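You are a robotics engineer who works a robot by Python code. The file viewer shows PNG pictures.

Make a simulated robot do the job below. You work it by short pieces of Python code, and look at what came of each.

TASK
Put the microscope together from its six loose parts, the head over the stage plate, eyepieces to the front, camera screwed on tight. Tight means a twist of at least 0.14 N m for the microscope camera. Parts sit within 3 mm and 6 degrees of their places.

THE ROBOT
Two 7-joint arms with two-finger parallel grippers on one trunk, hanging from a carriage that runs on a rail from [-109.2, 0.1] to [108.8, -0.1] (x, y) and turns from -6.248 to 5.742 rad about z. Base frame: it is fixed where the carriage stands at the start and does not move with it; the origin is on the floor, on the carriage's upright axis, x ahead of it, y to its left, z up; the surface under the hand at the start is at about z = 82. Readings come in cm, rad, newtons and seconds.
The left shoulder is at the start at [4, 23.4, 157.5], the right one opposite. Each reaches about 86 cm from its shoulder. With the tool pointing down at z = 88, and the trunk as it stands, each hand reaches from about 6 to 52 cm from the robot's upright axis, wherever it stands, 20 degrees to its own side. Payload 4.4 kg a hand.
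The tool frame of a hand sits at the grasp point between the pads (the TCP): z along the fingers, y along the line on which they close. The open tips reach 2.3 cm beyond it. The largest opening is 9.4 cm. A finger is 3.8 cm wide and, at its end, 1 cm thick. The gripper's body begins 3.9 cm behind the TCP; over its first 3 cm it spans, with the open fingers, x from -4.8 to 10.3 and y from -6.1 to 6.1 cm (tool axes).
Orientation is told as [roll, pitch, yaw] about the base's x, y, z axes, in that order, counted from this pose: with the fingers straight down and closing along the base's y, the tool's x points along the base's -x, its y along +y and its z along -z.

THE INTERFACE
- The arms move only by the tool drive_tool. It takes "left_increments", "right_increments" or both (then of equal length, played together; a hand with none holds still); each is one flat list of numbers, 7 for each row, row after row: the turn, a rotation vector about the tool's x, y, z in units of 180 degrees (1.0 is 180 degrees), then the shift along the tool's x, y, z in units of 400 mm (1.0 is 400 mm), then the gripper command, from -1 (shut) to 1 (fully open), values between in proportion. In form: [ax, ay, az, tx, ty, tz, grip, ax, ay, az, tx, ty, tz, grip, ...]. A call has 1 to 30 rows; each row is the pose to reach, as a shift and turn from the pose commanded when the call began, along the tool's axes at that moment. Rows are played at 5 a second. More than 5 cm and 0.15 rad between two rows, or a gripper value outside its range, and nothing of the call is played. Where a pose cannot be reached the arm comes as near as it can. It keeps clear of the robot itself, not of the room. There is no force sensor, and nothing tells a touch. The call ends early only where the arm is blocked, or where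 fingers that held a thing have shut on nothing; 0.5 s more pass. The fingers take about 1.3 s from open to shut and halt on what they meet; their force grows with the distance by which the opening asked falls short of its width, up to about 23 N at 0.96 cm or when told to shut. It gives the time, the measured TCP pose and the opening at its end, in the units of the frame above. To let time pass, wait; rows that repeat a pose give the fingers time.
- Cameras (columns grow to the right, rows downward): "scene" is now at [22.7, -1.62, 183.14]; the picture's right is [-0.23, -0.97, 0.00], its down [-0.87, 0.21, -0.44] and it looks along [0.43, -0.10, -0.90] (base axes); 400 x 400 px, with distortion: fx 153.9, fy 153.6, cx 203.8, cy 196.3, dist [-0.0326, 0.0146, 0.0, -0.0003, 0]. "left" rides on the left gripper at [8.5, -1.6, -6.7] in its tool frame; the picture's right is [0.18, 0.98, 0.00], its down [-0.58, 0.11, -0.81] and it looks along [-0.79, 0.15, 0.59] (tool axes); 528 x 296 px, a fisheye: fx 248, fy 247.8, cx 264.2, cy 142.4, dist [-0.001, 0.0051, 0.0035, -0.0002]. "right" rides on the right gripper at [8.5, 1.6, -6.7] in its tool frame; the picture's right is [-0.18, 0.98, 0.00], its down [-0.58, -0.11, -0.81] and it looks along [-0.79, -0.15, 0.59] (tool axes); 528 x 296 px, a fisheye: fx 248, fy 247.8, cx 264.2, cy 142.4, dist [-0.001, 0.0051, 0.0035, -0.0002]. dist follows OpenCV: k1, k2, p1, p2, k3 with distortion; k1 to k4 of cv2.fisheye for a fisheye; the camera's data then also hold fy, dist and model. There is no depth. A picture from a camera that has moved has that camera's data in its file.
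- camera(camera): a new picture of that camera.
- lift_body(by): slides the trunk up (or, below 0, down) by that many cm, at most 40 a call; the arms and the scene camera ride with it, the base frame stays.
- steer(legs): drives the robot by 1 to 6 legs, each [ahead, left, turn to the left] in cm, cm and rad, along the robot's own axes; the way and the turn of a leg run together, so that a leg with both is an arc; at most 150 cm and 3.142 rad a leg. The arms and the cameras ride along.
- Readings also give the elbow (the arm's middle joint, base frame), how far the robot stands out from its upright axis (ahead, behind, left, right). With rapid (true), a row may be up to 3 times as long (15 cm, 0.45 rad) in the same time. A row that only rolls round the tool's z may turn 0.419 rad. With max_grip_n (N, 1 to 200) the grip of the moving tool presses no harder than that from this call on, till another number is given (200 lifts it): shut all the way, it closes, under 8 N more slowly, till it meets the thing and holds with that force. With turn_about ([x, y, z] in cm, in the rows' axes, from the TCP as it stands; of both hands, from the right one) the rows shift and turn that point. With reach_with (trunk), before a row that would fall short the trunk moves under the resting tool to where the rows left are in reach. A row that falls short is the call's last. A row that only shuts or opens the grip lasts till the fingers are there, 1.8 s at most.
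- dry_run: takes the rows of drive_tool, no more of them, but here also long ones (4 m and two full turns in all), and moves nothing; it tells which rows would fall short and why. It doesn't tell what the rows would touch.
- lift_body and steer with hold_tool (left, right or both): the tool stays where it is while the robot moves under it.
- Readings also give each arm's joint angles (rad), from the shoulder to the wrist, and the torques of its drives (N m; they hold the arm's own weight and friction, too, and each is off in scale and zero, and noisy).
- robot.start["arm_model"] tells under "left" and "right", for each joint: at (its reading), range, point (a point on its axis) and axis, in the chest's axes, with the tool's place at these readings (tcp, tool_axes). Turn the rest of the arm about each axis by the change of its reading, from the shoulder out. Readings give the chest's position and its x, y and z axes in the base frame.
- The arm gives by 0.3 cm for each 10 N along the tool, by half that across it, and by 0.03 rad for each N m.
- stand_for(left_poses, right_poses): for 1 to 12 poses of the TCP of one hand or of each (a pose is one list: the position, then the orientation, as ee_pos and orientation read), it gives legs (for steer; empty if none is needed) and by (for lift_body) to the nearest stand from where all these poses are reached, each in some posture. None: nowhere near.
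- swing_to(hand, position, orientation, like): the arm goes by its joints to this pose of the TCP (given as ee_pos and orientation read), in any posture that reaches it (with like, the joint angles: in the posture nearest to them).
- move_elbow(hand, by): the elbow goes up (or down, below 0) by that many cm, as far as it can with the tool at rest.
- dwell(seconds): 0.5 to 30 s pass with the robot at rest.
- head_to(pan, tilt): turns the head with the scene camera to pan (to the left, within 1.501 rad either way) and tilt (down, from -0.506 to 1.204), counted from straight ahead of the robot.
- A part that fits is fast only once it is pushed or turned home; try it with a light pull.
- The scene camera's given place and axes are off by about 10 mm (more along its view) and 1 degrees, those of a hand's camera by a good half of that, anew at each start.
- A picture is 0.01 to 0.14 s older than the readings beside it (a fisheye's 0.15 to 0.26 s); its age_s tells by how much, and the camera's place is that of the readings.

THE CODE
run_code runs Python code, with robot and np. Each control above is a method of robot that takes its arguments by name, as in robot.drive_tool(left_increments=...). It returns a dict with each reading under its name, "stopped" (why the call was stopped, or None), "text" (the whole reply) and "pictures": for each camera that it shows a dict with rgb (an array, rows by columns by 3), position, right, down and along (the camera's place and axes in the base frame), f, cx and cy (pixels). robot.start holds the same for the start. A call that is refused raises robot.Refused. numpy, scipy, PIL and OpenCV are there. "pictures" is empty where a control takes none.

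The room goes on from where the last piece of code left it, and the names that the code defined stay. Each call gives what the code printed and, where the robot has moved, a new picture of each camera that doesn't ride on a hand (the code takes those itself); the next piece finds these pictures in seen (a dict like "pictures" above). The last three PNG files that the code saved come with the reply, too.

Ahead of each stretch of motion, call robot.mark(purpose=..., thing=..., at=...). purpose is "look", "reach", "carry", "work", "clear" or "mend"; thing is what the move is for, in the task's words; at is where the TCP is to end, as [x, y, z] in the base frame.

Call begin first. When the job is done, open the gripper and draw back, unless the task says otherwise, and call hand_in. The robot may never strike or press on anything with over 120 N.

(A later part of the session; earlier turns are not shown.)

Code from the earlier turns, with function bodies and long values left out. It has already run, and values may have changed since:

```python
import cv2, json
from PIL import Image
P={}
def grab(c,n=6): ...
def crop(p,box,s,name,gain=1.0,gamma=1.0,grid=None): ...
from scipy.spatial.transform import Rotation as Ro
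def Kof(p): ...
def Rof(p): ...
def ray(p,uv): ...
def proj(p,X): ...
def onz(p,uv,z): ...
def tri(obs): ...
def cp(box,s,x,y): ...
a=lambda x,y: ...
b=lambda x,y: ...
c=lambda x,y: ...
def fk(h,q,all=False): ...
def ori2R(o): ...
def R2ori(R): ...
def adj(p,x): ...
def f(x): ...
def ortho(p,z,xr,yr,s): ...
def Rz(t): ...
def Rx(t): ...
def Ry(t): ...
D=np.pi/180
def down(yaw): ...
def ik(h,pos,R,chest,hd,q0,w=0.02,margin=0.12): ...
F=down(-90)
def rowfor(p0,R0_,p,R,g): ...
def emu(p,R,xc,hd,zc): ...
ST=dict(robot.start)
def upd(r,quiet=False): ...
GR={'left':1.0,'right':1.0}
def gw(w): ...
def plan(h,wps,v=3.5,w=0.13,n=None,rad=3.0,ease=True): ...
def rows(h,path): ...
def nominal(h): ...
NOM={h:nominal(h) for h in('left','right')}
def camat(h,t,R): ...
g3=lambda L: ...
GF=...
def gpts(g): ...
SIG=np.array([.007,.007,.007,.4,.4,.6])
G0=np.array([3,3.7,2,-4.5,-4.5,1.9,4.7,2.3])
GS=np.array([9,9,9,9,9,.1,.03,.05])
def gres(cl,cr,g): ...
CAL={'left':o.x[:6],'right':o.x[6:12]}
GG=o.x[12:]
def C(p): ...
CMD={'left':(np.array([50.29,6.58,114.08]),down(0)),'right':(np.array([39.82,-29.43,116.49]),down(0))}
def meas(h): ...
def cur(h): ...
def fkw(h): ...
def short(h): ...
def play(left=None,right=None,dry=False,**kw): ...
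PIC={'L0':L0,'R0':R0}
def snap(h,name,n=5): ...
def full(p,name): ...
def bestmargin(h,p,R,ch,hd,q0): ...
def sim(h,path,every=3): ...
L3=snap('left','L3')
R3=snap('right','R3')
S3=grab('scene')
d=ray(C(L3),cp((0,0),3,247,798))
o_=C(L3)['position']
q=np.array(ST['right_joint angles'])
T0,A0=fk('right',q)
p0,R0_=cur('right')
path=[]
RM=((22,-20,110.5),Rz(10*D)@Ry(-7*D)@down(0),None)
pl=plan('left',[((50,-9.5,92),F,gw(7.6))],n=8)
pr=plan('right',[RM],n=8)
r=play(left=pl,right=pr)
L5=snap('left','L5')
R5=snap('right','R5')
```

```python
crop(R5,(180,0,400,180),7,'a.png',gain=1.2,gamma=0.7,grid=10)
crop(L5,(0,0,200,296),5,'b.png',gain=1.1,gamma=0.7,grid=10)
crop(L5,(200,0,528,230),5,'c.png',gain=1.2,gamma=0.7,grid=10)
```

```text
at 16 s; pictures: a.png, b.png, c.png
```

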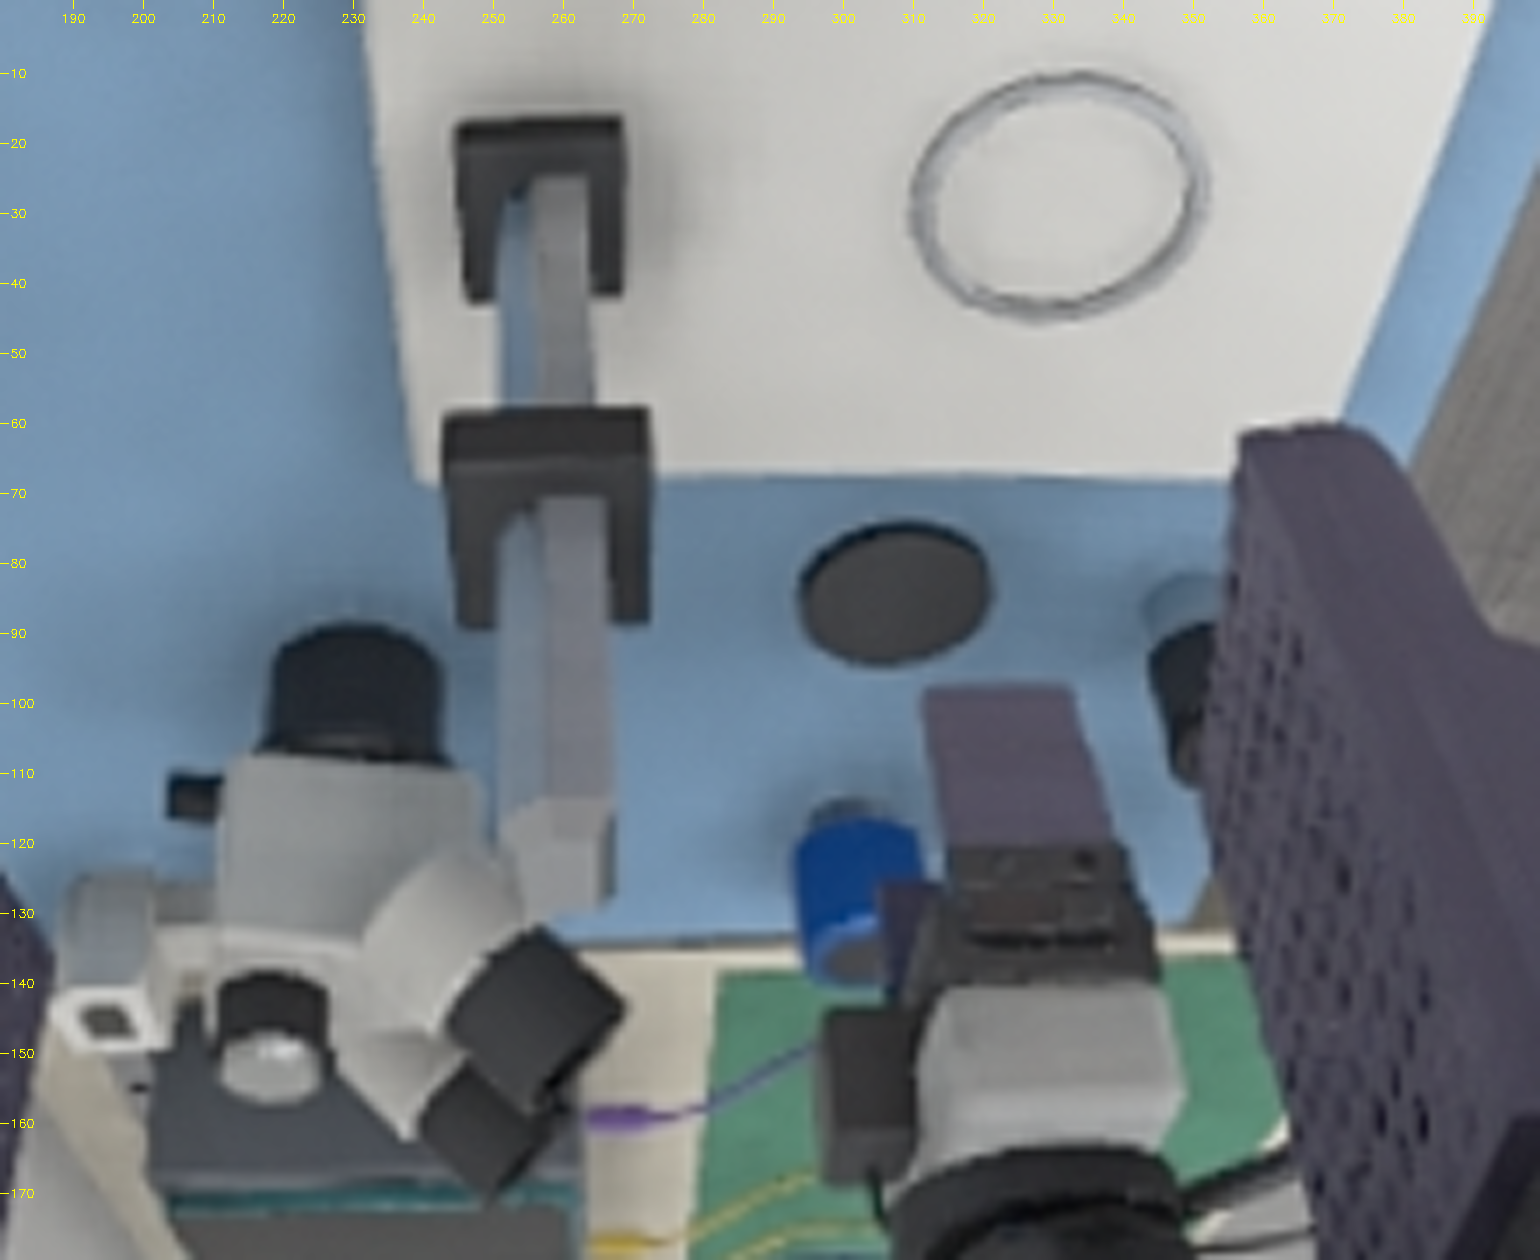

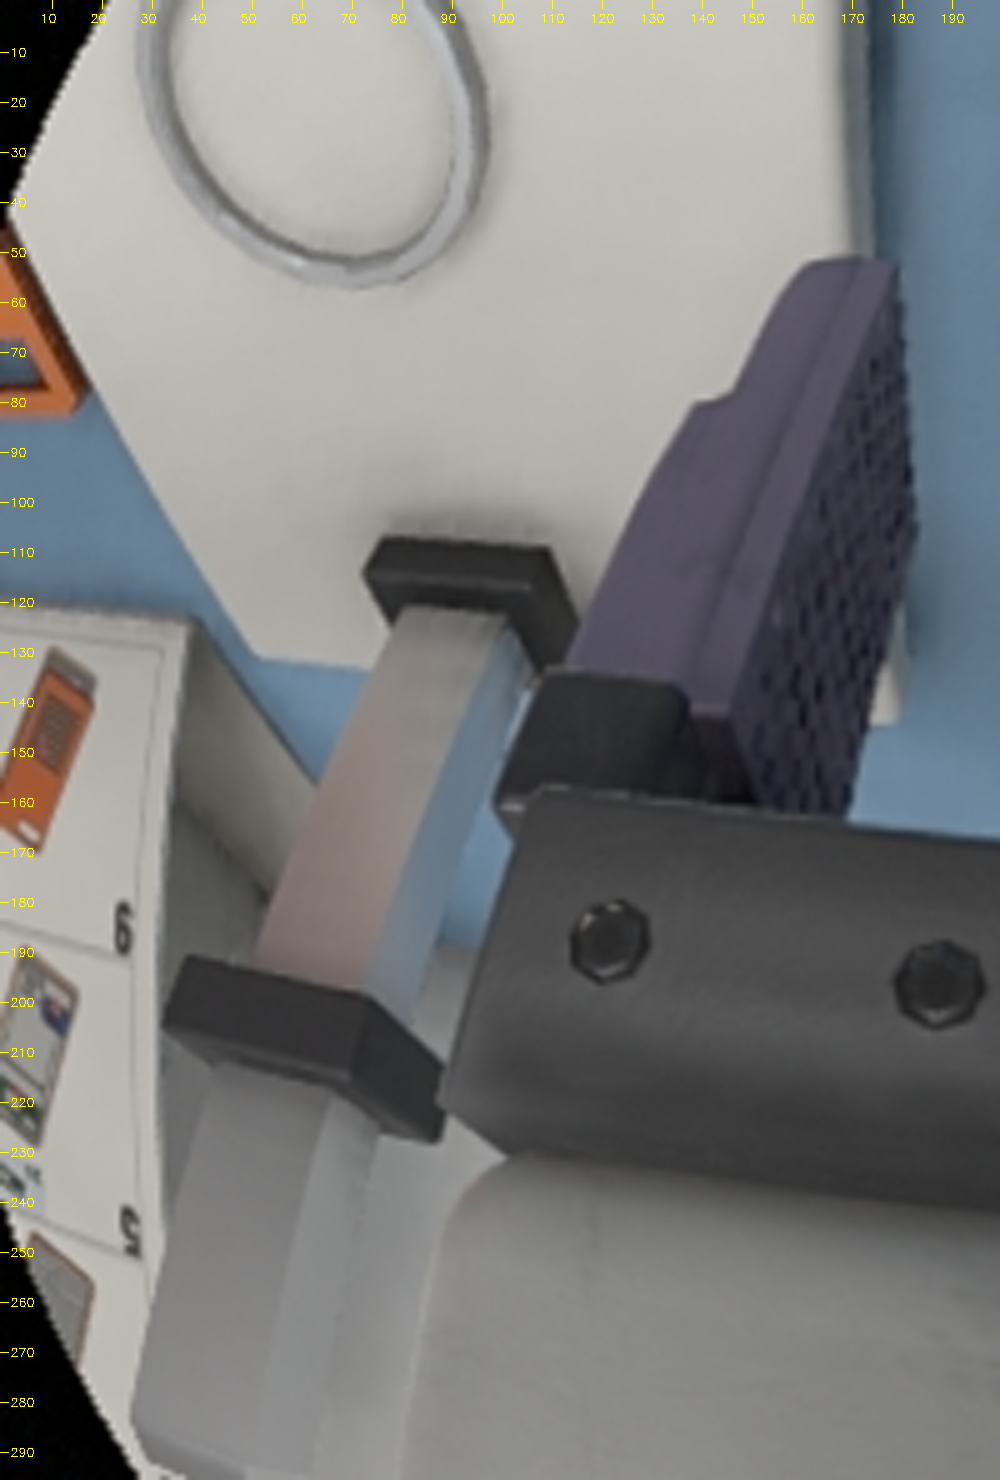

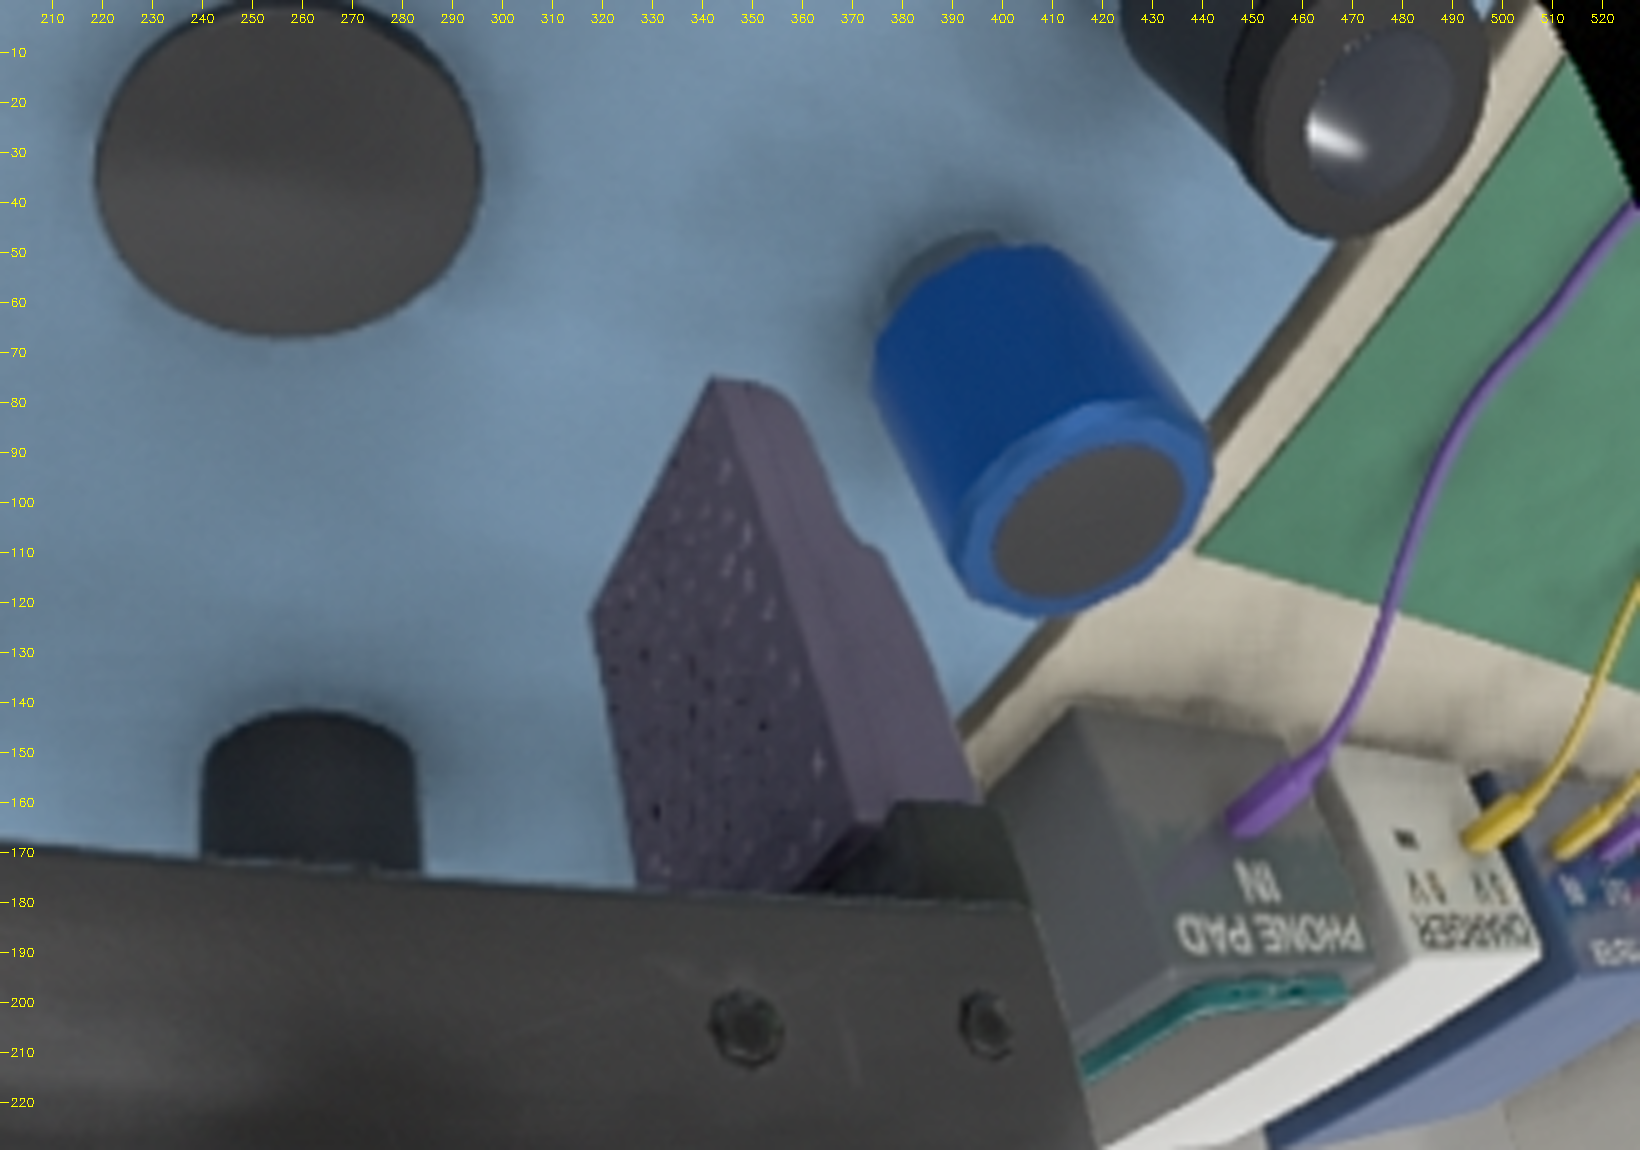

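```python
from scipy.ndimage import map_coordinates, gaussian_filter
from scipy.sparse import lil_matrix
for h in('left','right'):
    ts=np.array([p['tcp'][1].T@(p['position']-p['tcp'][0]) for p in PIC.values() if p['hand']==h]); print(h,ts.mean(0),ts.std(0))
    rs=Ro.from_matrix([p['tcp'][1].T@Rof(p) for p in PIC.values() if p['hand']==h]); print((rs*rs.mean().inv()).as_rotvec().std(0))
    NOM[h]=(np.array([8.5,-1.6 if h=='left' else 1.6,-6.7]),rs.mean().as_matrix())
def toolpose(p):
    h=p['hand']; Rc=Rof(p)@NOM[h][1].T; R=Ro.from_matrix([Rc,p['tcp'][1]]).mean().as_matrix()
    return (p['tcp'][0]+p['position']-R@NOM[h][0])/2,R
M={}; PR={}
def par(sig=5.0,**k):
    for n,v in k.items():
        s=sig
        if isinstance(v,tuple): v,s=v
        M[n]=float(v); PR[n]=(float(v),s)
for h in('left','right'):
    for i in range(6): par(**{f'{h}{i}':(0,SIG[i])}); M[f'{h}{i}']=CAL[h][i]
for i in range(8): par(**{f'g{i}':(G0[i],GS[i])}); M[f'g{i}']=GG[i]
def rod(v):
    t=np.sqrt(v[0]**2+v[1]**2+v[2]**2); K=np.array([[0,-v[2],v[1]],[v[2],0,-v[0]],[-v[1],v[0],0]])
    return np.eye(3)+K if t<1e-9 else np.eye(3)+np.sin(t)/t*K+(1-np.cos(t))/t**2*K@K
def tool(m,name):
    p=PIC[name]
    if 'tp' not in p:
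        p['tp']=toolpose(p)
        for i in range(6): par(**{f'{name}_{i}':(0,0.0013 if i<3 else 0.05)})
    d=[m[f'{name}_{i}'] for i in range(6)]
    return p['tp'][0]+d[3:],rod(d[:3])@p['tp'][1]
def mount(m,h):
    c_=[m[f'{h}{i}'] for i in range(6)]
    return NOM[h][0]+NOM[h][1]@c_[3:],NOM[h][1]@rod(c_[:3])
_Rof=Rof
def Rof(p): return p['R'] if 'R' in p else _Rof(p)
def mkcam(h,t,R,m=None,rgb=None):
    a_,b_=mount(m if m is not None else M,h); q=P[h]
    return dict(position=np.array(t)+R@a_,R=R@b_,f=q['f'],fy=q['fy'],cx=q['cx'],cy=q['cy'],dist=q['dist'],model='fisheye',rgb=rgb)
def cam(name,m=None):
    m=M if m is None else m
    return mkcam(PIC[name]['hand'],*tool(m,name),m,PIC[name]['rgb'])
def boxpts(xr,yr,zr,n=6):
    return np.array(np.meshgrid(np.linspace(*xr,n),np.linspace(*yr,n),np.linspace(*zr,n))).reshape(3,-1).T
def gmask(name):
    p=PIC[name]
    if 'mask' in p: return p['mask']
    c_=mkcam(p['hand'],np.zeros(3),np.eye(3)); w=p['w']/2; m=np.zeros((296,528),np.uint8)
    B=[boxpts((-2.6,2.65),(y,y+0.95),(-9,-3.9)) for y in np.arange(-4.75,4.7,0.95)]
    for s in(-1,1): B+=[boxpts((-1.85,1.85),(s*w,s*(w+0.95)),(-3,2.3)),boxpts((-1.85,1.85),(s*w,s*(w+1.3)),(-3,0)),boxpts((-2.2,2.2),(s*w,s*(w+1.2)),(-3.9,-2.9))]
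    for b_ in B: cv2.fillConvexPoly(m,cv2.convexHull(np.round(proj(c_,b_)).astype(np.int32)),1)
    m[p['rgb'].max(2)<4]=1
    m=cv2.dilate(m,np.ones((5,5),np.uint8)); m[:3]=1; m[-3:]=1; m[:,:3]=1; m[:,-3:]=1
    p['mask']=m; return m
def visible(name,uv):
    m=gmask(name); u=np.round(uv).astype(int); ok=(u[:,0]>=0)&(u[:,0]<528)&(u[:,1]>=0)&(u[:,1]<296)
    ok[ok]=m[u[ok,1],u[ok,0]]==0; return ok
class Rec(dict):
    def __init__(s): s.used=set()
    def __getitem__(s,k): s.used.add(k); return M[k]
OBS={}
def edge(key,pics,fn,rng=2.0,sign=0,thr=3.0,wt=1.0,box=None,nomask=False):
    for n in pics.split(): OBS[(key,n)]=dict(kind='e',pic=n,fn=fn,rng=rng,sign=sign,thr=thr,wt=wt,box=box,nomask=nomask)
def point(key,n,fn,uv,sig=0.6): OBS[(key,n)]=dict(kind='p',pic=n,fn=fn,uv=np.array(uv,float).reshape(-1,2),sig=sig)
def V(m,n): return np.array([m[n+'x'],m[n+'y'],m[n+'z']])
def fpoint(key,obs,sig=0.6):
    X,e=tri([(cam(n),uv) for n,uv in obs.items()]); par(**{key+'x':X[0],key+'y':X[1],key+'z':X[2]})
    for n,uv in obs.items(): point(key,n,lambda m,o,nm,key=key:V(m,key)[None],uv,sig)
    return X,e
def assoc(o,scale=1):
    c_=cam(o['pic']); uv=proj(c_,o['fn'](M,c_['position'],o['pic']))
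    t=np.gradient(uv,axis=0); sp=np.linalg.norm(t,axis=1); t/=sp[:,None]+1e-12; n=np.c_[t[:,1],-t[:,0]]
    rg=o['rng']*scale; s=np.arange(-rg-0.5,rg+0.51,0.25); Q=uv[:,None]+s[None,:,None]*n[:,None]
    p=PIC[o['pic']]
    if 'spl' not in p:
        from scipy.ndimage import spline_filter
        p['spl']=[spline_filter(p['rgb'][...,k],3,mode='nearest') for k in range(3)]
    I=np.stack([map_coordinates(p['spl'][k],[Q[...,1],Q[...,0]],order=3,mode='nearest',prefilter=False) for k in range(3)],-1)
    dI=I[:,4:]-I[:,:-4]; g=np.linalg.norm(dI,axis=2)/1.73; s=s[2:-2]
    if o['sign']: g=g*(np.sign(dI.sum(2))==o['sign'])
    k=np.argmax(g,1); i=np.arange(len(k)); ok=(k>0)&(k<len(s)-1)&(g[i,k]>o['thr'])
    if not o['nomask']: ok&=visible(o['pic'],uv)
    else: ok&=(uv[:,0]>2)&(uv[:,0]<525)&(uv[:,1]>2)&(uv[:,1]<293)
    if o['box'] is not None:
        x0,y0,x1,y1=o['box']; ok&=(uv[:,0]>x0)&(uv[:,0]<x1)&(uv[:,1]>y0)&(uv[:,1]<y1)
    k=np.clip(k,1,len(s)-2); a_,b_,c2=g[i,k-1],g[i,k],g[i,k+1]; d=s[k]+0.25*np.clip(0.5*(a_-c2)/np.minimum(a_-2*b_+c2,-1e-9),-1,1)
    o.update(ok=ok,n=n,e=uv+d[:,None]*n,w=o['wt']*min(1,np.sqrt(min(sp[ok].sum()/6,8)/max(ok.sum(),1)))/0.35)
def ores(o,m):
    if o['kind']=='r': return np.atleast_1d(o['fn'](m))
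    c_=cam(o['pic'],m); uv=proj(c_,o['fn'](m,c_['position'],o['pic']))
    if o['kind']=='p': return (uv-o['uv']).ravel()/o['sig']
    d=((uv-o['e'])*o['n']).sum(1)[o['ok']]
    return o['w']*d/(1+(d/0.6)**2)**0.3
def gfeat(h): return lambda m:(proj(mkcam(h,np.zeros(3),np.eye(3),m),gpts([m[f'g{i}'] for i in range(8)]))-GF[h]).ravel()/0.6
for h in GF: OBS[('grip',h)]=dict(kind='r',fn=gfeat(h),pic=None)
SD={}
def solve(keys=None,free=None,scales=(1,1,1),reassoc=None,its=3):
    ob=[(k,o) for k,o in OBS.items() if keys is None or keys(k)]
    for sc in scales:
        for k,o in ob:
            if o['kind']=='e' and ('ok' not in o or reassoc is None or reassoc(k)): assoc(o,sc)
            if 'dep' not in o: r_=Rec(); ores(o,r_); o['dep']=r_.used
        names=sorted({n for k,o in ob for n in o['dep'] if free is None or free(n)}); ix={n:i for i,n in enumerate(names)}
        for it in range(its):
            H=np.diag([1/PR[n][1]**2 for n in names]); g=np.array([(M[n]-PR[n][0])/PR[n][1]**2 for n in names]); cost=0
            for k,o in ob:
                r0=ores(o,M); cost+=r0@r0; dep=[n for n in o['dep'] if n in ix]
                if not dep or not len(r0): continue
                J=np.zeros((len(r0),len(dep)))
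                for j,n in enumerate(dep):
                    v=M[n]; M[n]=v+1e-5; J[:,j]=(ores(o,M)-r0)/1e-5; M[n]=v
                ii=[ix[n] for n in dep]; H[np.ix_(ii,ii)]+=J.T@J; g[ii]+=J.T@r0
            dx=-np.linalg.solve(H,g)*0.7
            for n,d in zip(names,dx): M[n]+=d
    SD.update(zip(names,np.sqrt(np.diag(np.linalg.inv(H))))); print('cost',round(cost,1),'params',len(names))
def show(*pre): print('  '.join(f'{n}={M[n]:.3f}±{SD.get(n,0):.3f}' for n in M if n.startswith(pre)))
def worst(n=8):
    L=[]
    for k,o in OBS.items():
        r_=ores(o,M); L.append((round(float(r_@r_),1),k,len(r_)))
    print(sorted(L,reverse=True)[:n])
def overlay(name,box,s,file=None,extra=(),gain=1.2,gamma=0.7,obs=True):
    im=crop(PIC[name],box,s,None,gain,gamma,10 if s>=5 else 20); c_=cam(name)
    T=lambda uv:np.round(((uv-np.array(box[:2]))+0.5)*s).astype(np.int32)
    for k,o in OBS.items():
        if o['pic']!=name or not obs: continue
        uv=proj(c_,o['fn'](M,c_['position'],name))
        if o['kind']=='e':
            cv2.polylines(im,[T(uv)],False,(0,255,0),1,cv2.LINE_AA)
            if 'e' in o:
                for e in T(o['e'][o['ok']]): cv2.circle(im,tuple(map(int,e)),1,(255,0,0),-1)
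        else:
            for u,e in zip(T(uv),T(o['uv'])): cv2.drawMarker(im,tuple(map(int,u)),(0,255,0),0,9); cv2.circle(im,tuple(map(int,e)),2,(255,0,0),-1)
    for X in extra:
        X=X(M,c_['position'],name) if callable(X) else np.array(X,float).reshape(-1,3)
        if len(X)==1: cv2.drawMarker(im,tuple(map(int,T(proj(c_,X))[0])),(255,0,255),0,11)
        else: cv2.polylines(im,[T(proj(c_,X))],False,(255,0,255),1,cv2.LINE_AA)
    if file: Image.fromarray(im).save(file)
    return im
def E(m,e): return eval(e,{'np':np,'sin':np.sin,'cos':np.cos},Look(m)) if not isinstance(e,(int,float)) else e
class Look:
    def __init__(s,m): s.m=m
    def __getitem__(s,k):
        if k in M: return s.m[k]
        raise KeyError(k)
cc=lambda e:compile(e,'e','eval') if isinstance(e,str) else e
WORLD=lambda m,nm:(np.zeros(3),np.eye(3))
def circ(c_,r,a0=-180,a1=180,fr=WORLD,n=40):
    """angle 0 = toward the camera; circle normal = frame z"""
    c_,r=cc(c_),cc(r)
    def fn(m,o,nm):
        t,R=fr(m,nm); q=np.array(E(m,c_),float); ol=R.T@(o-t)-q; a_=np.arctan2(ol[1],ol[0])+np.linspace(a0,a1,n)*D
        return (q+E(m,r)*np.c_[np.cos(a_),np.sin(a_),0*a_])@R.T+t
    return fn
def line(p,q,t0=0.1,t1=0.9,fr=WORLD,n=20):
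    p,q=cc(p),cc(q)
    def fn(m,o,nm):
        t,R=fr(m,nm); A=np.array(E(m,p),float); B=np.array(E(m,q),float)
        return (A+(B-A)*np.linspace(t0,t1,n)[:,None])@R.T+t
    return fn
def sil(c_,r,z1,side,t0=0.1,t1=0.9,fr=WORLD,n=14):
    c_,r,z1=cc(c_),cc(r),cc(z1)
    def fn(m,o,nm):
        t,R=fr(m,nm); q=np.array(E(m,c_),float); ol=R.T@(o-t)-q; rr=E(m,r); a_=np.arctan2(ol[1],ol[0])+side*np.arccos(min(0.999,rr/np.hypot(ol[0],ol[1])))
        A=q+rr*np.array([np.cos(a_),np.sin(a_),0]); B=A.copy(); B[2]=E(m,z1)
        return (A+(B-A)*np.linspace(t0,t1,n)[:,None])@R.T+t
    return fn
solve(); 
r5=lambda x,y:cp((180,0),7,x,y); l5=lambda x,y:cp((0,0),5,x,y); l5b=lambda x,y:cp((200,0),5,x,y); l1a=lambda x,y:cp((95,0),7,x,y); l1b=lambda x,y:cp((220,0),7,x,y)
print(fpoint('P1',{'R5':r5(718,970),'L5':l5b(1195,552),'L1':l1b(1159,650),'R0':c(652,478)[1]}))
print(fpoint('P2',{'R5':r5(416,483),'L5':l5(898,724),'L1':l1a(754,812)}))
print(fpoint('P3',{'L0':b(1152,302)[1],'R0':c(1012,405)[1]}))
print(fpoint('P4',{'L0':cp((0,0),3,853,235),'R0':c(1171,435)[1]}))
print('camtop',tri([(cam('L0'),b(713,182)[1]),(cam('L5'),l5b(1088,521))]))
print('eyeA',tri([(cam('L0'),b(942,182)[1]),(cam('L5'),l5b(1380,112)),(cam('L1'),l1b(1095,232)),(cam('R0'),c(980,360)[1])]))
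print('plate',tri([(cam('L1'),l1a(1122,319)),(cam('L5'),l5b(288,174)),(cam('R5'),r5(896,600))]))
print('rim',tri([(cam('L1'),l1a(279,216)),(cam('R5'),r5(1060,200))]))
print('collar',tri([(cam('L5'),l5(163,1027)),(cam('R5'),r5(655,452))]),tri([(cam('L5'),l5(348,1088)),(cam('R5'),r5(650,625))]),tri([(cam('L5'),l5(440,1143)),(cam('R5'),r5(457,630))]))
```

```text
left [ 8.541 -1.599 -6.726] [0.088 0.057 0.068]
[0.001 0.002 0.001]
right [ 8.533  1.672 -6.646] [0.035 0.068 0.012]
[0.002 0.001 0.002]
cost 6.9 params 20
(array([ 72.236, -14.369,  81.92 ]), [[-1.1, 2.3], [-0.9, -0.8], [0.1, -0.2], [0.7, 0.4]])
(array([ 43.689, -23.594,  83.683]), [[-1.4, 2.4], [-0.8, -1.3], [-0.0, -0.3]])
(array([69.993,  4.433, 81.462]), [[0.2, -0.6], [-0.2, 0.8]])
(array([72.487, 15.623, 81.664]), [[0.2, -0.4], [-0.1, 0.5]])
camtop (array([ 62.668, -10.459,  87.072]), [[-0.9, -0.4], [0.4, -0.3]])
eyeA (array([61.692, -2.586, 87.836]), [[-1.6, -1.0], [-0.3, -0.7], [0.9, 0.3], [0.4, 1.4]])
plate (array([ 50.114, -10.421,  82.3  ]), [[0.5, -0.4], [-0.7, -0.7], [-1.9, 2.0]])
rim (array([34.614, -8.658, 83.82 ]), [[-1.1, -1.3], [-1.7, 1.2]])
collar (array([ 32.732, -18.424,  94.748]), [[-2.0, -2.4], [-2.8, 3.4]]) (array([ 37.026, -18.418,  94.934]), [[-1.4, -2.2], [-2.3, 3.9]]) (array([ 37.008, -21.842,  94.728]), [[-1.0, -1.8], [-1.3, 2.8]])
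at 16 s; pictures: none, as the robot has not moved
```

```python
fpoint('C1',{'L5':l5(163,1027),'R5':r5(655,452)},1);fpoint('C2',{'L5':l5(348,1088),'R5':r5(650,625)},1);fpoint('C3',{'L5':l5(440,1143),'R5':r5(457,630)},1)
fpoint('cm',{'L0':b(713,182)[1],'L5':l5b(1088,521)},1.5)
fpoint('eA',{'L0':b(942,182)[1],'L5':l5b(1380,112),'L1':l1b(1095,232),'R0':c(980,360)[1]},1.5)
fpoint('pl',{'L1':l1a(1122,319),'L5':l5b(288,184),'R5':r5(896,600)},1.5)
fpoint('rm',{'L1':l1a(279,216),'R5':r5(1060,200)},1.5)
solve(); show('left','right','P','C','cm','eA','pl','rm'); worst()
for k in list(OBS):
    if k[0] in('cm','eA','pl','rm'): del OBS[k]
par(plr=2.8,zt=81.8,cmr=1.55,eAr=1.75,eBx=50.6,eBy=-1.0,rmo=3.3,rmi=2.9,zb=83.6); M['eAz']-=0.1
edge('pl_top','L1 L3 L5 R0 R3 R5',circ('plx,ply,plz','plr',95,265),2.5)
edge('pl_bot','L1 L3 L5 R5',circ('plx,ply,zt','plr',-75,75),2.5,thr=15)
edge('cm_top','L0 L5 L3',circ('cmx,cmy,cmz','cmr'),2)
edge('eA_top','L0 L1 L3 L5 R0 R3',circ('eAx,eAy,eAz','eAr',95,265),2.5,thr=10)
edge('eB_top','L1 L3 R0 R3',circ('eBx,eBy,eAz','eAr',95,265),3,thr=10)
solve(scales=(1.5,1.2,1,1)); show('left','right','g','P','C','cm','eA','eB','pl','zt'); worst()
overlay('L5',(0,0,528,240),3,'a.png'); overlay('R5',(180,0,400,150),6,'b.png'); overlay('L1',(100,0,410,125),5,'c.png')
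```

```text
cost 27.0 params 83
left0=-0.002±0.003  left1=0.008±0.003  left2=0.011±0.002  left3=0.210±0.034  left4=0.446±0.055  left5=0.041±0.084  right0=-0.008±0.003  right1=0.004±0.003  right2=0.008±0.002  right3=0.161±0.037  right4=-0.275±0.052  right5=0.172±0.083  P1x=72.520±0.232  P1y=-14.558±0.136  P1z=81.806±0.209  P2x=43.673±0.088  P2y=-23.596±0.131  P2z=83.714±0.144  P3x=70.236±0.355  P3y=4.363±0.153  P3z=81.364±0.416  P4x=72.826±0.457  P4y=15.625±0.264  P4z=81.501±0.511  C1x=32.734±0.148  C1y=-18.374±0.116  C1z=94.746±0.123  C2x=36.959±0.137  C2y=-18.400±0.133  C2z=94.934±0.118  C3x=36.925±0.134  C3y=-21.862±0.135  C3z=94.754±0.129  cmx=62.713±0.622  cmy=-10.511±0.429  cmz=86.945±0.609  eAx=61.837±0.264  eAy=-2.597±0.110  eAz=87.662±0.288  plx=50.104±0.113  ply=-10.418±0.203  plz=82.478±0.351  rmx=34.792±0.186  rmy=-8.668±0.182  rmz=83.936±0.271
[(9.2, ('grip', 'left'), 16), (4.6, ('grip', 'right'), 16), (2.7, ('C1', 'R5'), 2), (2.6, ('C2', 'R5'), 2), (1.4, ('C1', 'L5'), 2), (0.9, ('P1', 'R0'), 2), (0.9, ('C2', 'L5'), 2), (0.8, ('eA', 'L0'), 2)]
cost 50.5 params 98
left0=-0.000±0.002  left1=0.007±0.002  left2=0.011±0.001  left3=0.234±0.027  left4=0.481±0.047  left5=-0.035±0.073  right0=-0.007±0.002  right1=0.007±0.002  right2=0.008±0.002  right3=0.123±0.025  right4=-0.243±0.047  right5=0.084±0.073  g0=2.627±0.067  g1=3.902±0.048  g2=2.141±0.027  g3=-4.737±0.065  g4=-4.740±0.065  g5=1.816±0.018  g6=4.741±0.024  g7=2.311±0.049  P1x=72.491±0.177  P1y=-14.431±0.107  P1z=81.843±0.171  P2x=43.685±0.079  P2y=-23.581±0.111  P2z=83.656±0.126  P3x=69.765±0.251  P3y=4.325±0.129  P3z=81.771±0.313  P4x=72.248±0.327  P4y=15.437±0.207  P4z=82.009±0.383  C1x=32.702±0.136  C1y=-18.377±0.109  C1z=94.754±0.117  C2x=36.938±0.127  C2y=-18.404±0.124  C2z=94.938±0.112  C3x=36.907±0.125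  C3y=-21.875±0.126  C3z=94.754±0.122  cmx=62.464±0.086  cmy=-10.289±0.079  cmz=87.269±0.121  eAx=61.781±0.060  eAy=-2.511±0.054  eAz=87.745±0.095  plx=50.147±0.041  ply=-10.357±0.048  plz=82.553±0.098  plr=2.894±0.015  zt=81.967±0.098  cmr=1.696±0.015  eAr=1.934±0.020  eBx=50.619±0.040  eBy=-1.119±0.047
[(9.8, ('grip', 'left'), 16), (3.7, ('eA_top', 'R3'), 40), (3.6, ('grip', 'right'), 16), (3.5, ('eA_top', 'R0'), 40), (3.3, ('eA_top', 'L5'), 31), (2.4, ('pl_bot', 'R5'), 40), (2.3, ('pl_top', 'R5'), 40), (1.9, ('C2', 'R5'), 2)]
at 16 s; pictures: a.png, b.png, c.png
```

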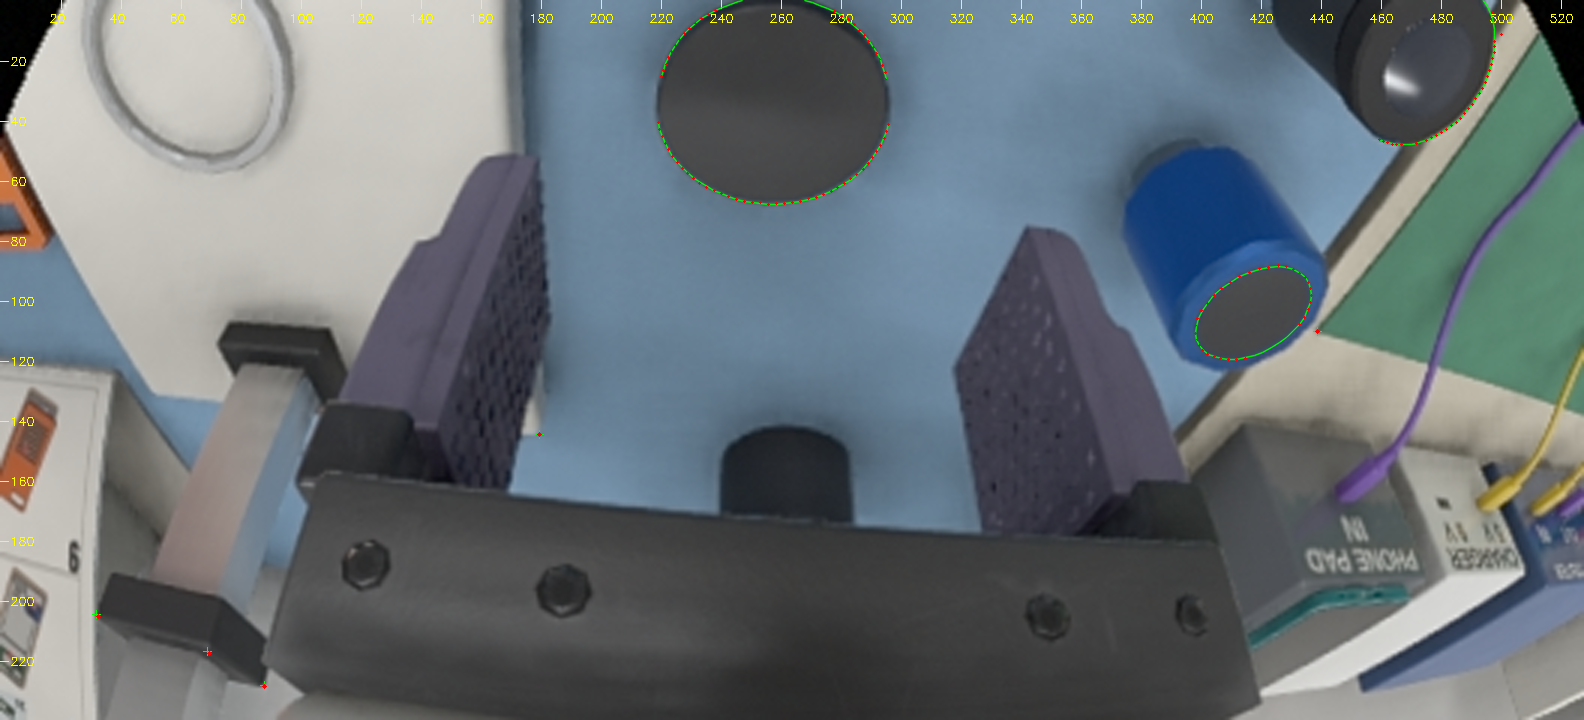

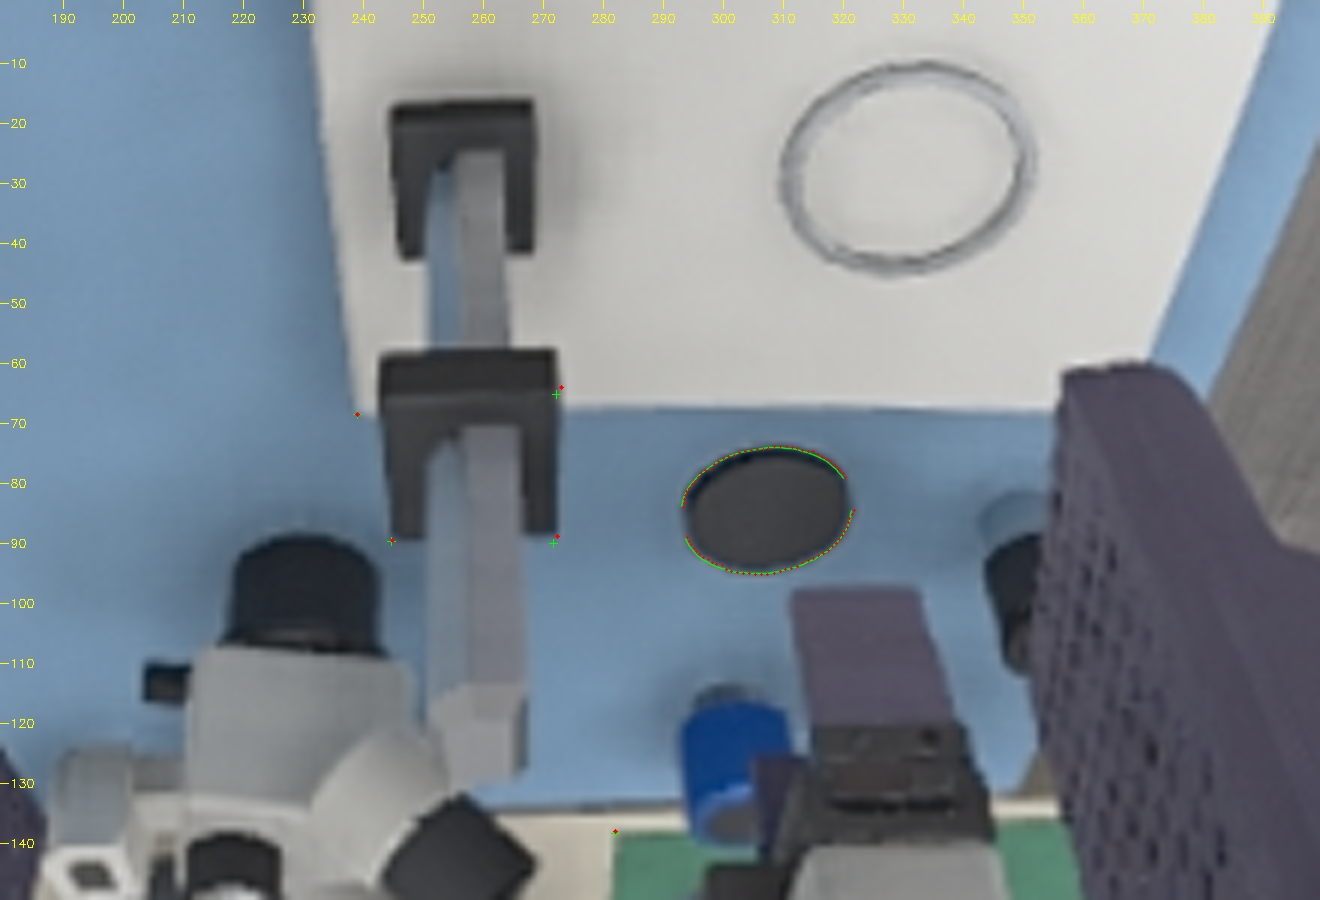

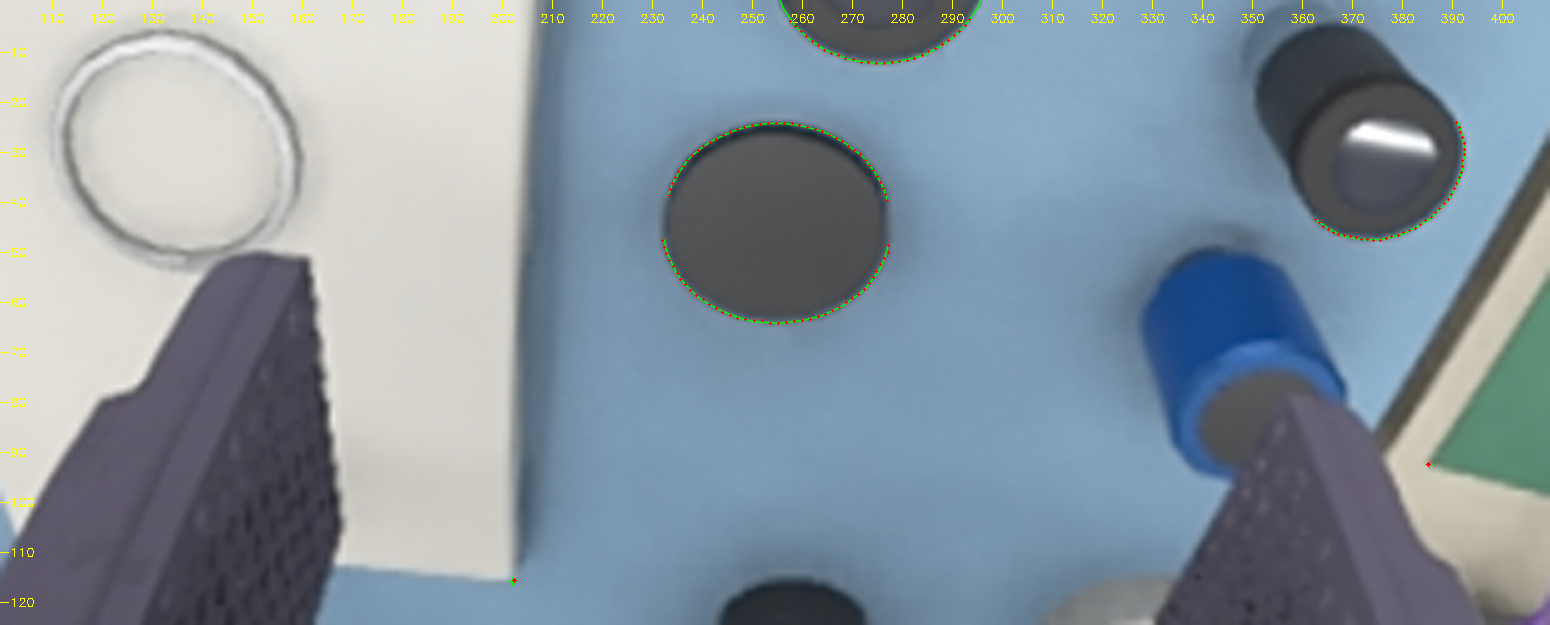

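```python
robot.mark(purpose='reach',thing='stage plate',at=[50.1,-10.35,84.5])
r=play(left=plan('left',[((50.1,-10.35,87.5),F,None),((50.1,-10.35,84.5),F,None)],v=2.2))
L6=snap('left','L6'); R6=snap('right','R6')
edge('pl_top','L6',circ('plx,ply,plz','plr',-180,180),2.5)
edge('pl_bot','L6',circ('plx,ply,zt','plr',-65,65),2.5,thr=15)
edge('cm_top','L6',circ('cmx,cmy,cmz','cmr'),2)
solve(scales=(1.3,1)); show('left','g','cm','pl','zt','L6'); worst(4)
overlay('L6',(120,20,420,190),5,'a.png'); overlay('R6',(260,40,380,140),8,'b.png')
```

```text
MSG ["left joints allow a turn about the tool's z of: [4.363, -2.618]"]
left t 17.8 pos [ 50.17 -10.31  84.42] ori(deg) [  0.172   0.229 -90.069] w 7.69 | meas-cmd [ 0.07  0.04 -0.08] [ 0.229 -0.172 -0.069] 
   q [0.044, 0.26, -1.072, 1.201, 0.192, -1.005, 0.26] tau [4.74, 0.34, 2.23, 2.39, 0.2, 0.02, 0.39] elbow [56.05, 14.37, 120.89] chest [28.52, -0.05, 157.53]
cost 64.0 params 104
left0=0.000±0.002  left1=0.008±0.002  left2=0.011±0.001  left3=0.225±0.025  left4=0.477±0.046  left5=-0.002±0.068  g0=2.615±0.065  g1=3.895±0.046  g2=2.138±0.026  g3=-4.717±0.064  g4=-4.720±0.064  g5=1.812±0.017  g6=4.731±0.023  g7=2.311±0.049  cmx=62.419±0.056  cmy=-10.216±0.060  cmz=87.359±0.086  plx=50.181±0.034  ply=-10.328±0.045  plz=82.600±0.082  plr=2.884±0.010  zt=81.985±0.083  cmr=1.693±0.011  L6_0=0.000±0.001  L6_1=0.001±0.001  L6_2=-0.000±0.001  L6_3=-0.062±0.031  L6_4=-0.038±0.034  L6_5=-0.046±0.037
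[(9.8, ('grip', 'left'), 16), (6.2, ('cm_top', 'L6'), 35), (4.9, ('pl_top', 'L6'), 37), (3.6, ('eA_top', 'R3'), 40)]
at 18 s; pictures: scene, a.png, b.png
```

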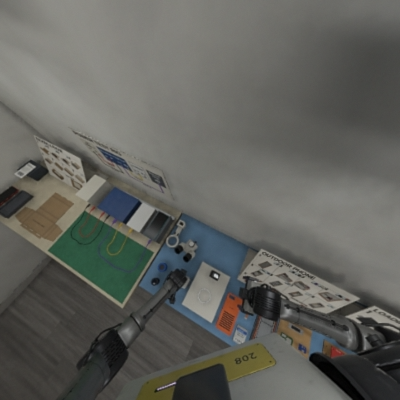

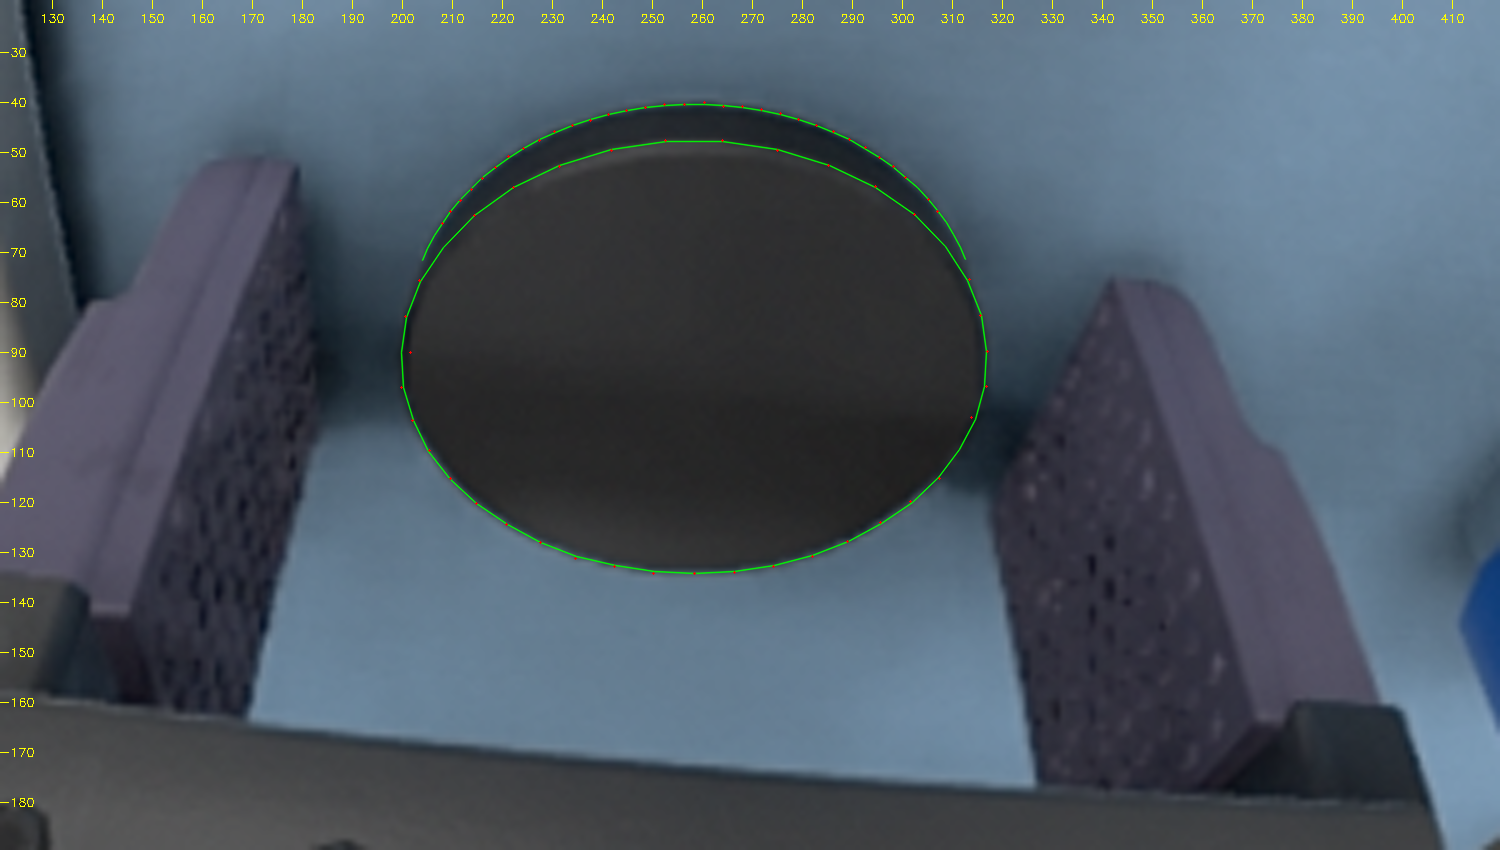

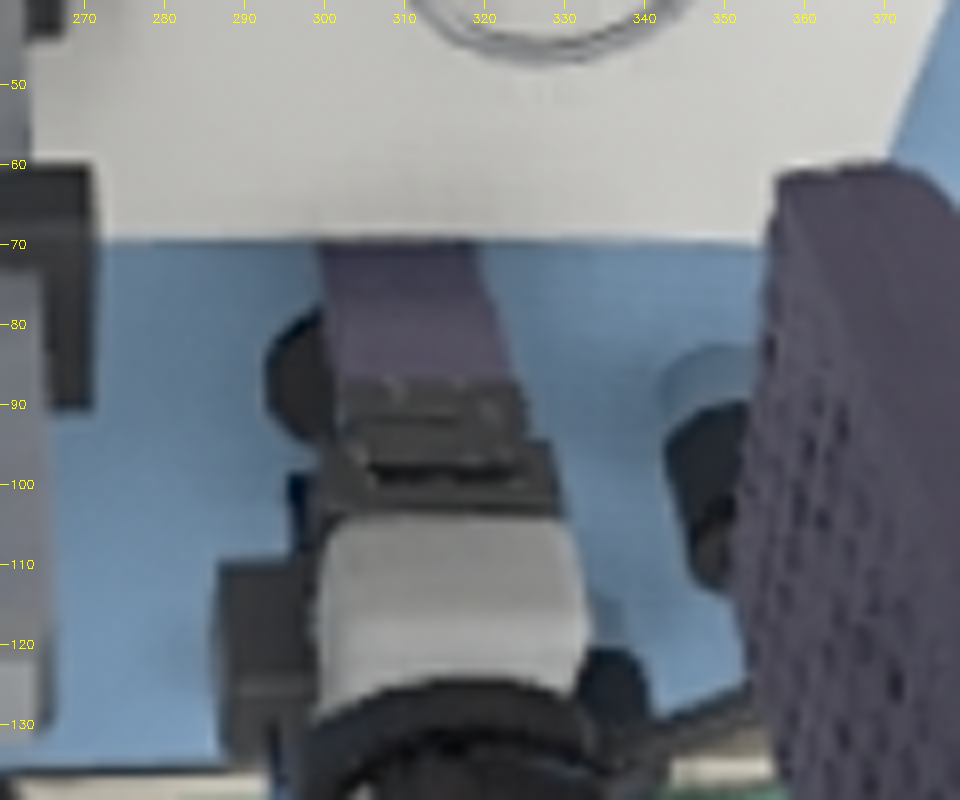

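```python
r=play(left=[(np.array([50.15,-10.37,84.6]),F,gw(7.0)),(np.array([50.15,-10.37,84.6]),F,-1.0)],max_grip_n=15)
L7=snap('left','L7')
print(R5['position'],R6['position'],R5['along'],R6['along'],R5['tcp'][0],R6['tcp'][0],R2ori(R5['tcp'][1]),R2ori(R6['tcp'][1]))
def loosen(n,k):
    tool(M,n)
    for i in range(6): PR[f'{n}_{i}']=(0,k*(0.0013 if i<3 else 0.05))
loosen('R5',4)
# the stand: frame at the rim's centre
par(sx=34.8,sy=-8.6,sa=(0,0.05),rmh=(0.3,0.1),bw=8.9,bb=-15.0,bf=8.8,cw=2.1,cf=-9.8,cb=-13.3,czt=94.8,czb=93.6)
def STAND(m,nm): return np.array([m['sx'],m['sy'],0]),rod([0,0,m['sa']])
for k in list(OBS):
    if k[0] in('C1','C2','C3'): del OBS[k]
edge('b_r','L1 L3',line('bw,bb,zb','bw,bf,zb',0.03,0.7,STAND),2.5,thr=8)
edge('b_r','R5',line('bw,bb,zb','bw,bf,zb',0.3,0.9,STAND),2.5,thr=8)
edge('b_r','R6',line('bw,bb,zb','bw,bf,zb',0.68,0.9,STAND),2.5,thr=8)
edge('b_l','L1 L3',line('-bw,bb,zb','-bw,bf,zb',0.08,0.25,STAND),2.5,thr=8)
edge('b_l','L5',line('-bw,bb,zb','-bw,bf,zb',0.02,0.25,STAND),2.5,thr=8)
edge('b_b','R5 R6',line('-bw,bb,zb','bw,bb,zb',0.3,0.95,STAND),2.5,thr=8)
edge('b_b','L1 L3',line('-bw,bb,zb','bw,bb,zb',0.7,0.97,STAND),2.5,thr=8)
edge('b_f','R5 R6',line('-bw,bf,zb','bw,bf,zb',0.1,0.95,STAND),3,thr=8)
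edge('c_1','R5 R6',line('-cw,cf,czb','-cw,cb,czb',fr=STAND),2.5,thr=10)
edge('c_2','R5 R6',line('-cw,cf,czt','cw,cf,czt',0.2,0.9,fr=STAND),2.5,thr=10)
edge('c_3','R5 R6',line('-cw,cb,czt','cw,cb,czt',0.2,0.9,fr=STAND),2.5,thr=10)
edge('c_4','R5 R6',line('cw,cf,czt','cw,cb,czt',0.05,0.15,fr=STAND,n=5),2.5,thr=10)
edge('c_5','R5 R6',line('cw,cf,czt','cw,cb,czt',0.85,0.95,fr=STAND,n=5),2.5,thr=10)
edge('c_2','L5',line('-cw,cf,czt','cw,cf,czt',0.02,0.2,fr=STAND),2.5,thr=10)
edge('c_6','L5',line('-cw,cf,czb','cw,cf,czb',fr=STAND),2.5,thr=10)
edge('c_7','L5',line('cw,cf,czb','cw,cb,czb',fr=STAND),2.5,thr=10)
edge('c_8','L5',line('-cw,cf,czb','-cw,cf,czt',0.2,0.8,fr=STAND),2.5,thr=10)
edge('rim_o','L1 L3 L5 R5 R6',circ('0,0,zb','rmo',-75,75,STAND),2,sign=1)
edge('rim_of','L1 L3 L5 R5 R6',circ('0,0,zb+rmh','rmo',110,250,STAND),1.5,sign=1,wt=0.5)
edge('rim_i','L1 L3 L5 R5 R6',circ('0,0,zb','rmi',105,255,STAND),2,sign=-1)
M['rmo']=3.35; M['rmi']=3.0
solve(scales=(1.3,1,1)); show('left','right','s','b','c','rm','z','pl'); worst(6)
overlay('L5',(0,0,200,240),5,'a.png'); overlay('R6',(220,0,400,140),7,'b.png'); overlay('L7',(120,20,420,190),4,'c.png',extra=[circ('plx,ply,plz','plr')])
```

```text
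MSG ["left joints allow a turn about the tool's z of: [4.363, -2.618]"]
left t 19.3 pos [ 50.17 -10.41  84.56] ori(deg) [ -0.286   0.057 -89.954] w 5.62 | meas-cmd [ 0.02 -0.04 -0.04] [0.057 0.287 0.046] 
   q [0.045, 0.264, -1.07, 1.206, 0.202, -1.004, 0.253] tau [4.08, 0.41, 1.76, 1.67, 0.45, 0.13, 0.35] elbow [56.21, 14.57, 120.71] chest [28.51, -0.05, 157.53]
[ 12.68 -19.78 116.17] [ 12.75 -19.76 116.07] [ 0.871  0.002 -0.491] [ 0.87   0.    -0.493] [ 22.07 -19.8  110.59] [ 22.12 -19.82 110.58] [ 0.002 -0.12   0.171] [ 0.004 -0.118  0.17 ]
cost 211.5 params 116
left0=-0.002±0.001  left1=0.007±0.002  left2=0.011±0.001  left3=0.242±0.022  left4=0.466±0.045  left5=-0.020±0.064  right0=-0.007±0.002  right1=0.009±0.002  right2=0.009±0.001  right3=0.092±0.024  right4=-0.240±0.045  right5=0.100±0.065  cmx=62.390±0.054  cmy=-10.217±0.056  cmz=87.424±0.080  plx=50.182±0.031  ply=-10.320±0.041  plz=82.690±0.076  rmx=34.792±0.186  rmy=-8.668±0.182  rmz=83.936±0.271  plr=2.876±0.010  zt=82.080±0.078  cmr=1.690±0.011  rmo=3.128±0.016  rmi=3.306±0.023  zb=83.881±0.075  sx=34.907±0.041  sy=-8.593±0.043  sa=-0.000±0.002  rmh=0.401±0.047  bw=8.861±0.022  bb=-14.907±0.033  bf=8.874±0.040  cw=2.112±0.028  cf=-9.707±0.033  cb=-13.211±0.037  czt=94.906±0.080  czb=93.486±0.072
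[(23.8, ('rim_o', 'L5'), 17), (12.6, ('rim_i', 'R6'), 16), (11.5, ('rim_i', 'R5'), 17), (9.9, ('rim_i', 'L1'), 30), (9.5, ('rim_o', 'L1'), 40), (9.2, ('grip', 'left'), 16)]
at 19 s; pictures: scene, a.png, b.png, c.png
```

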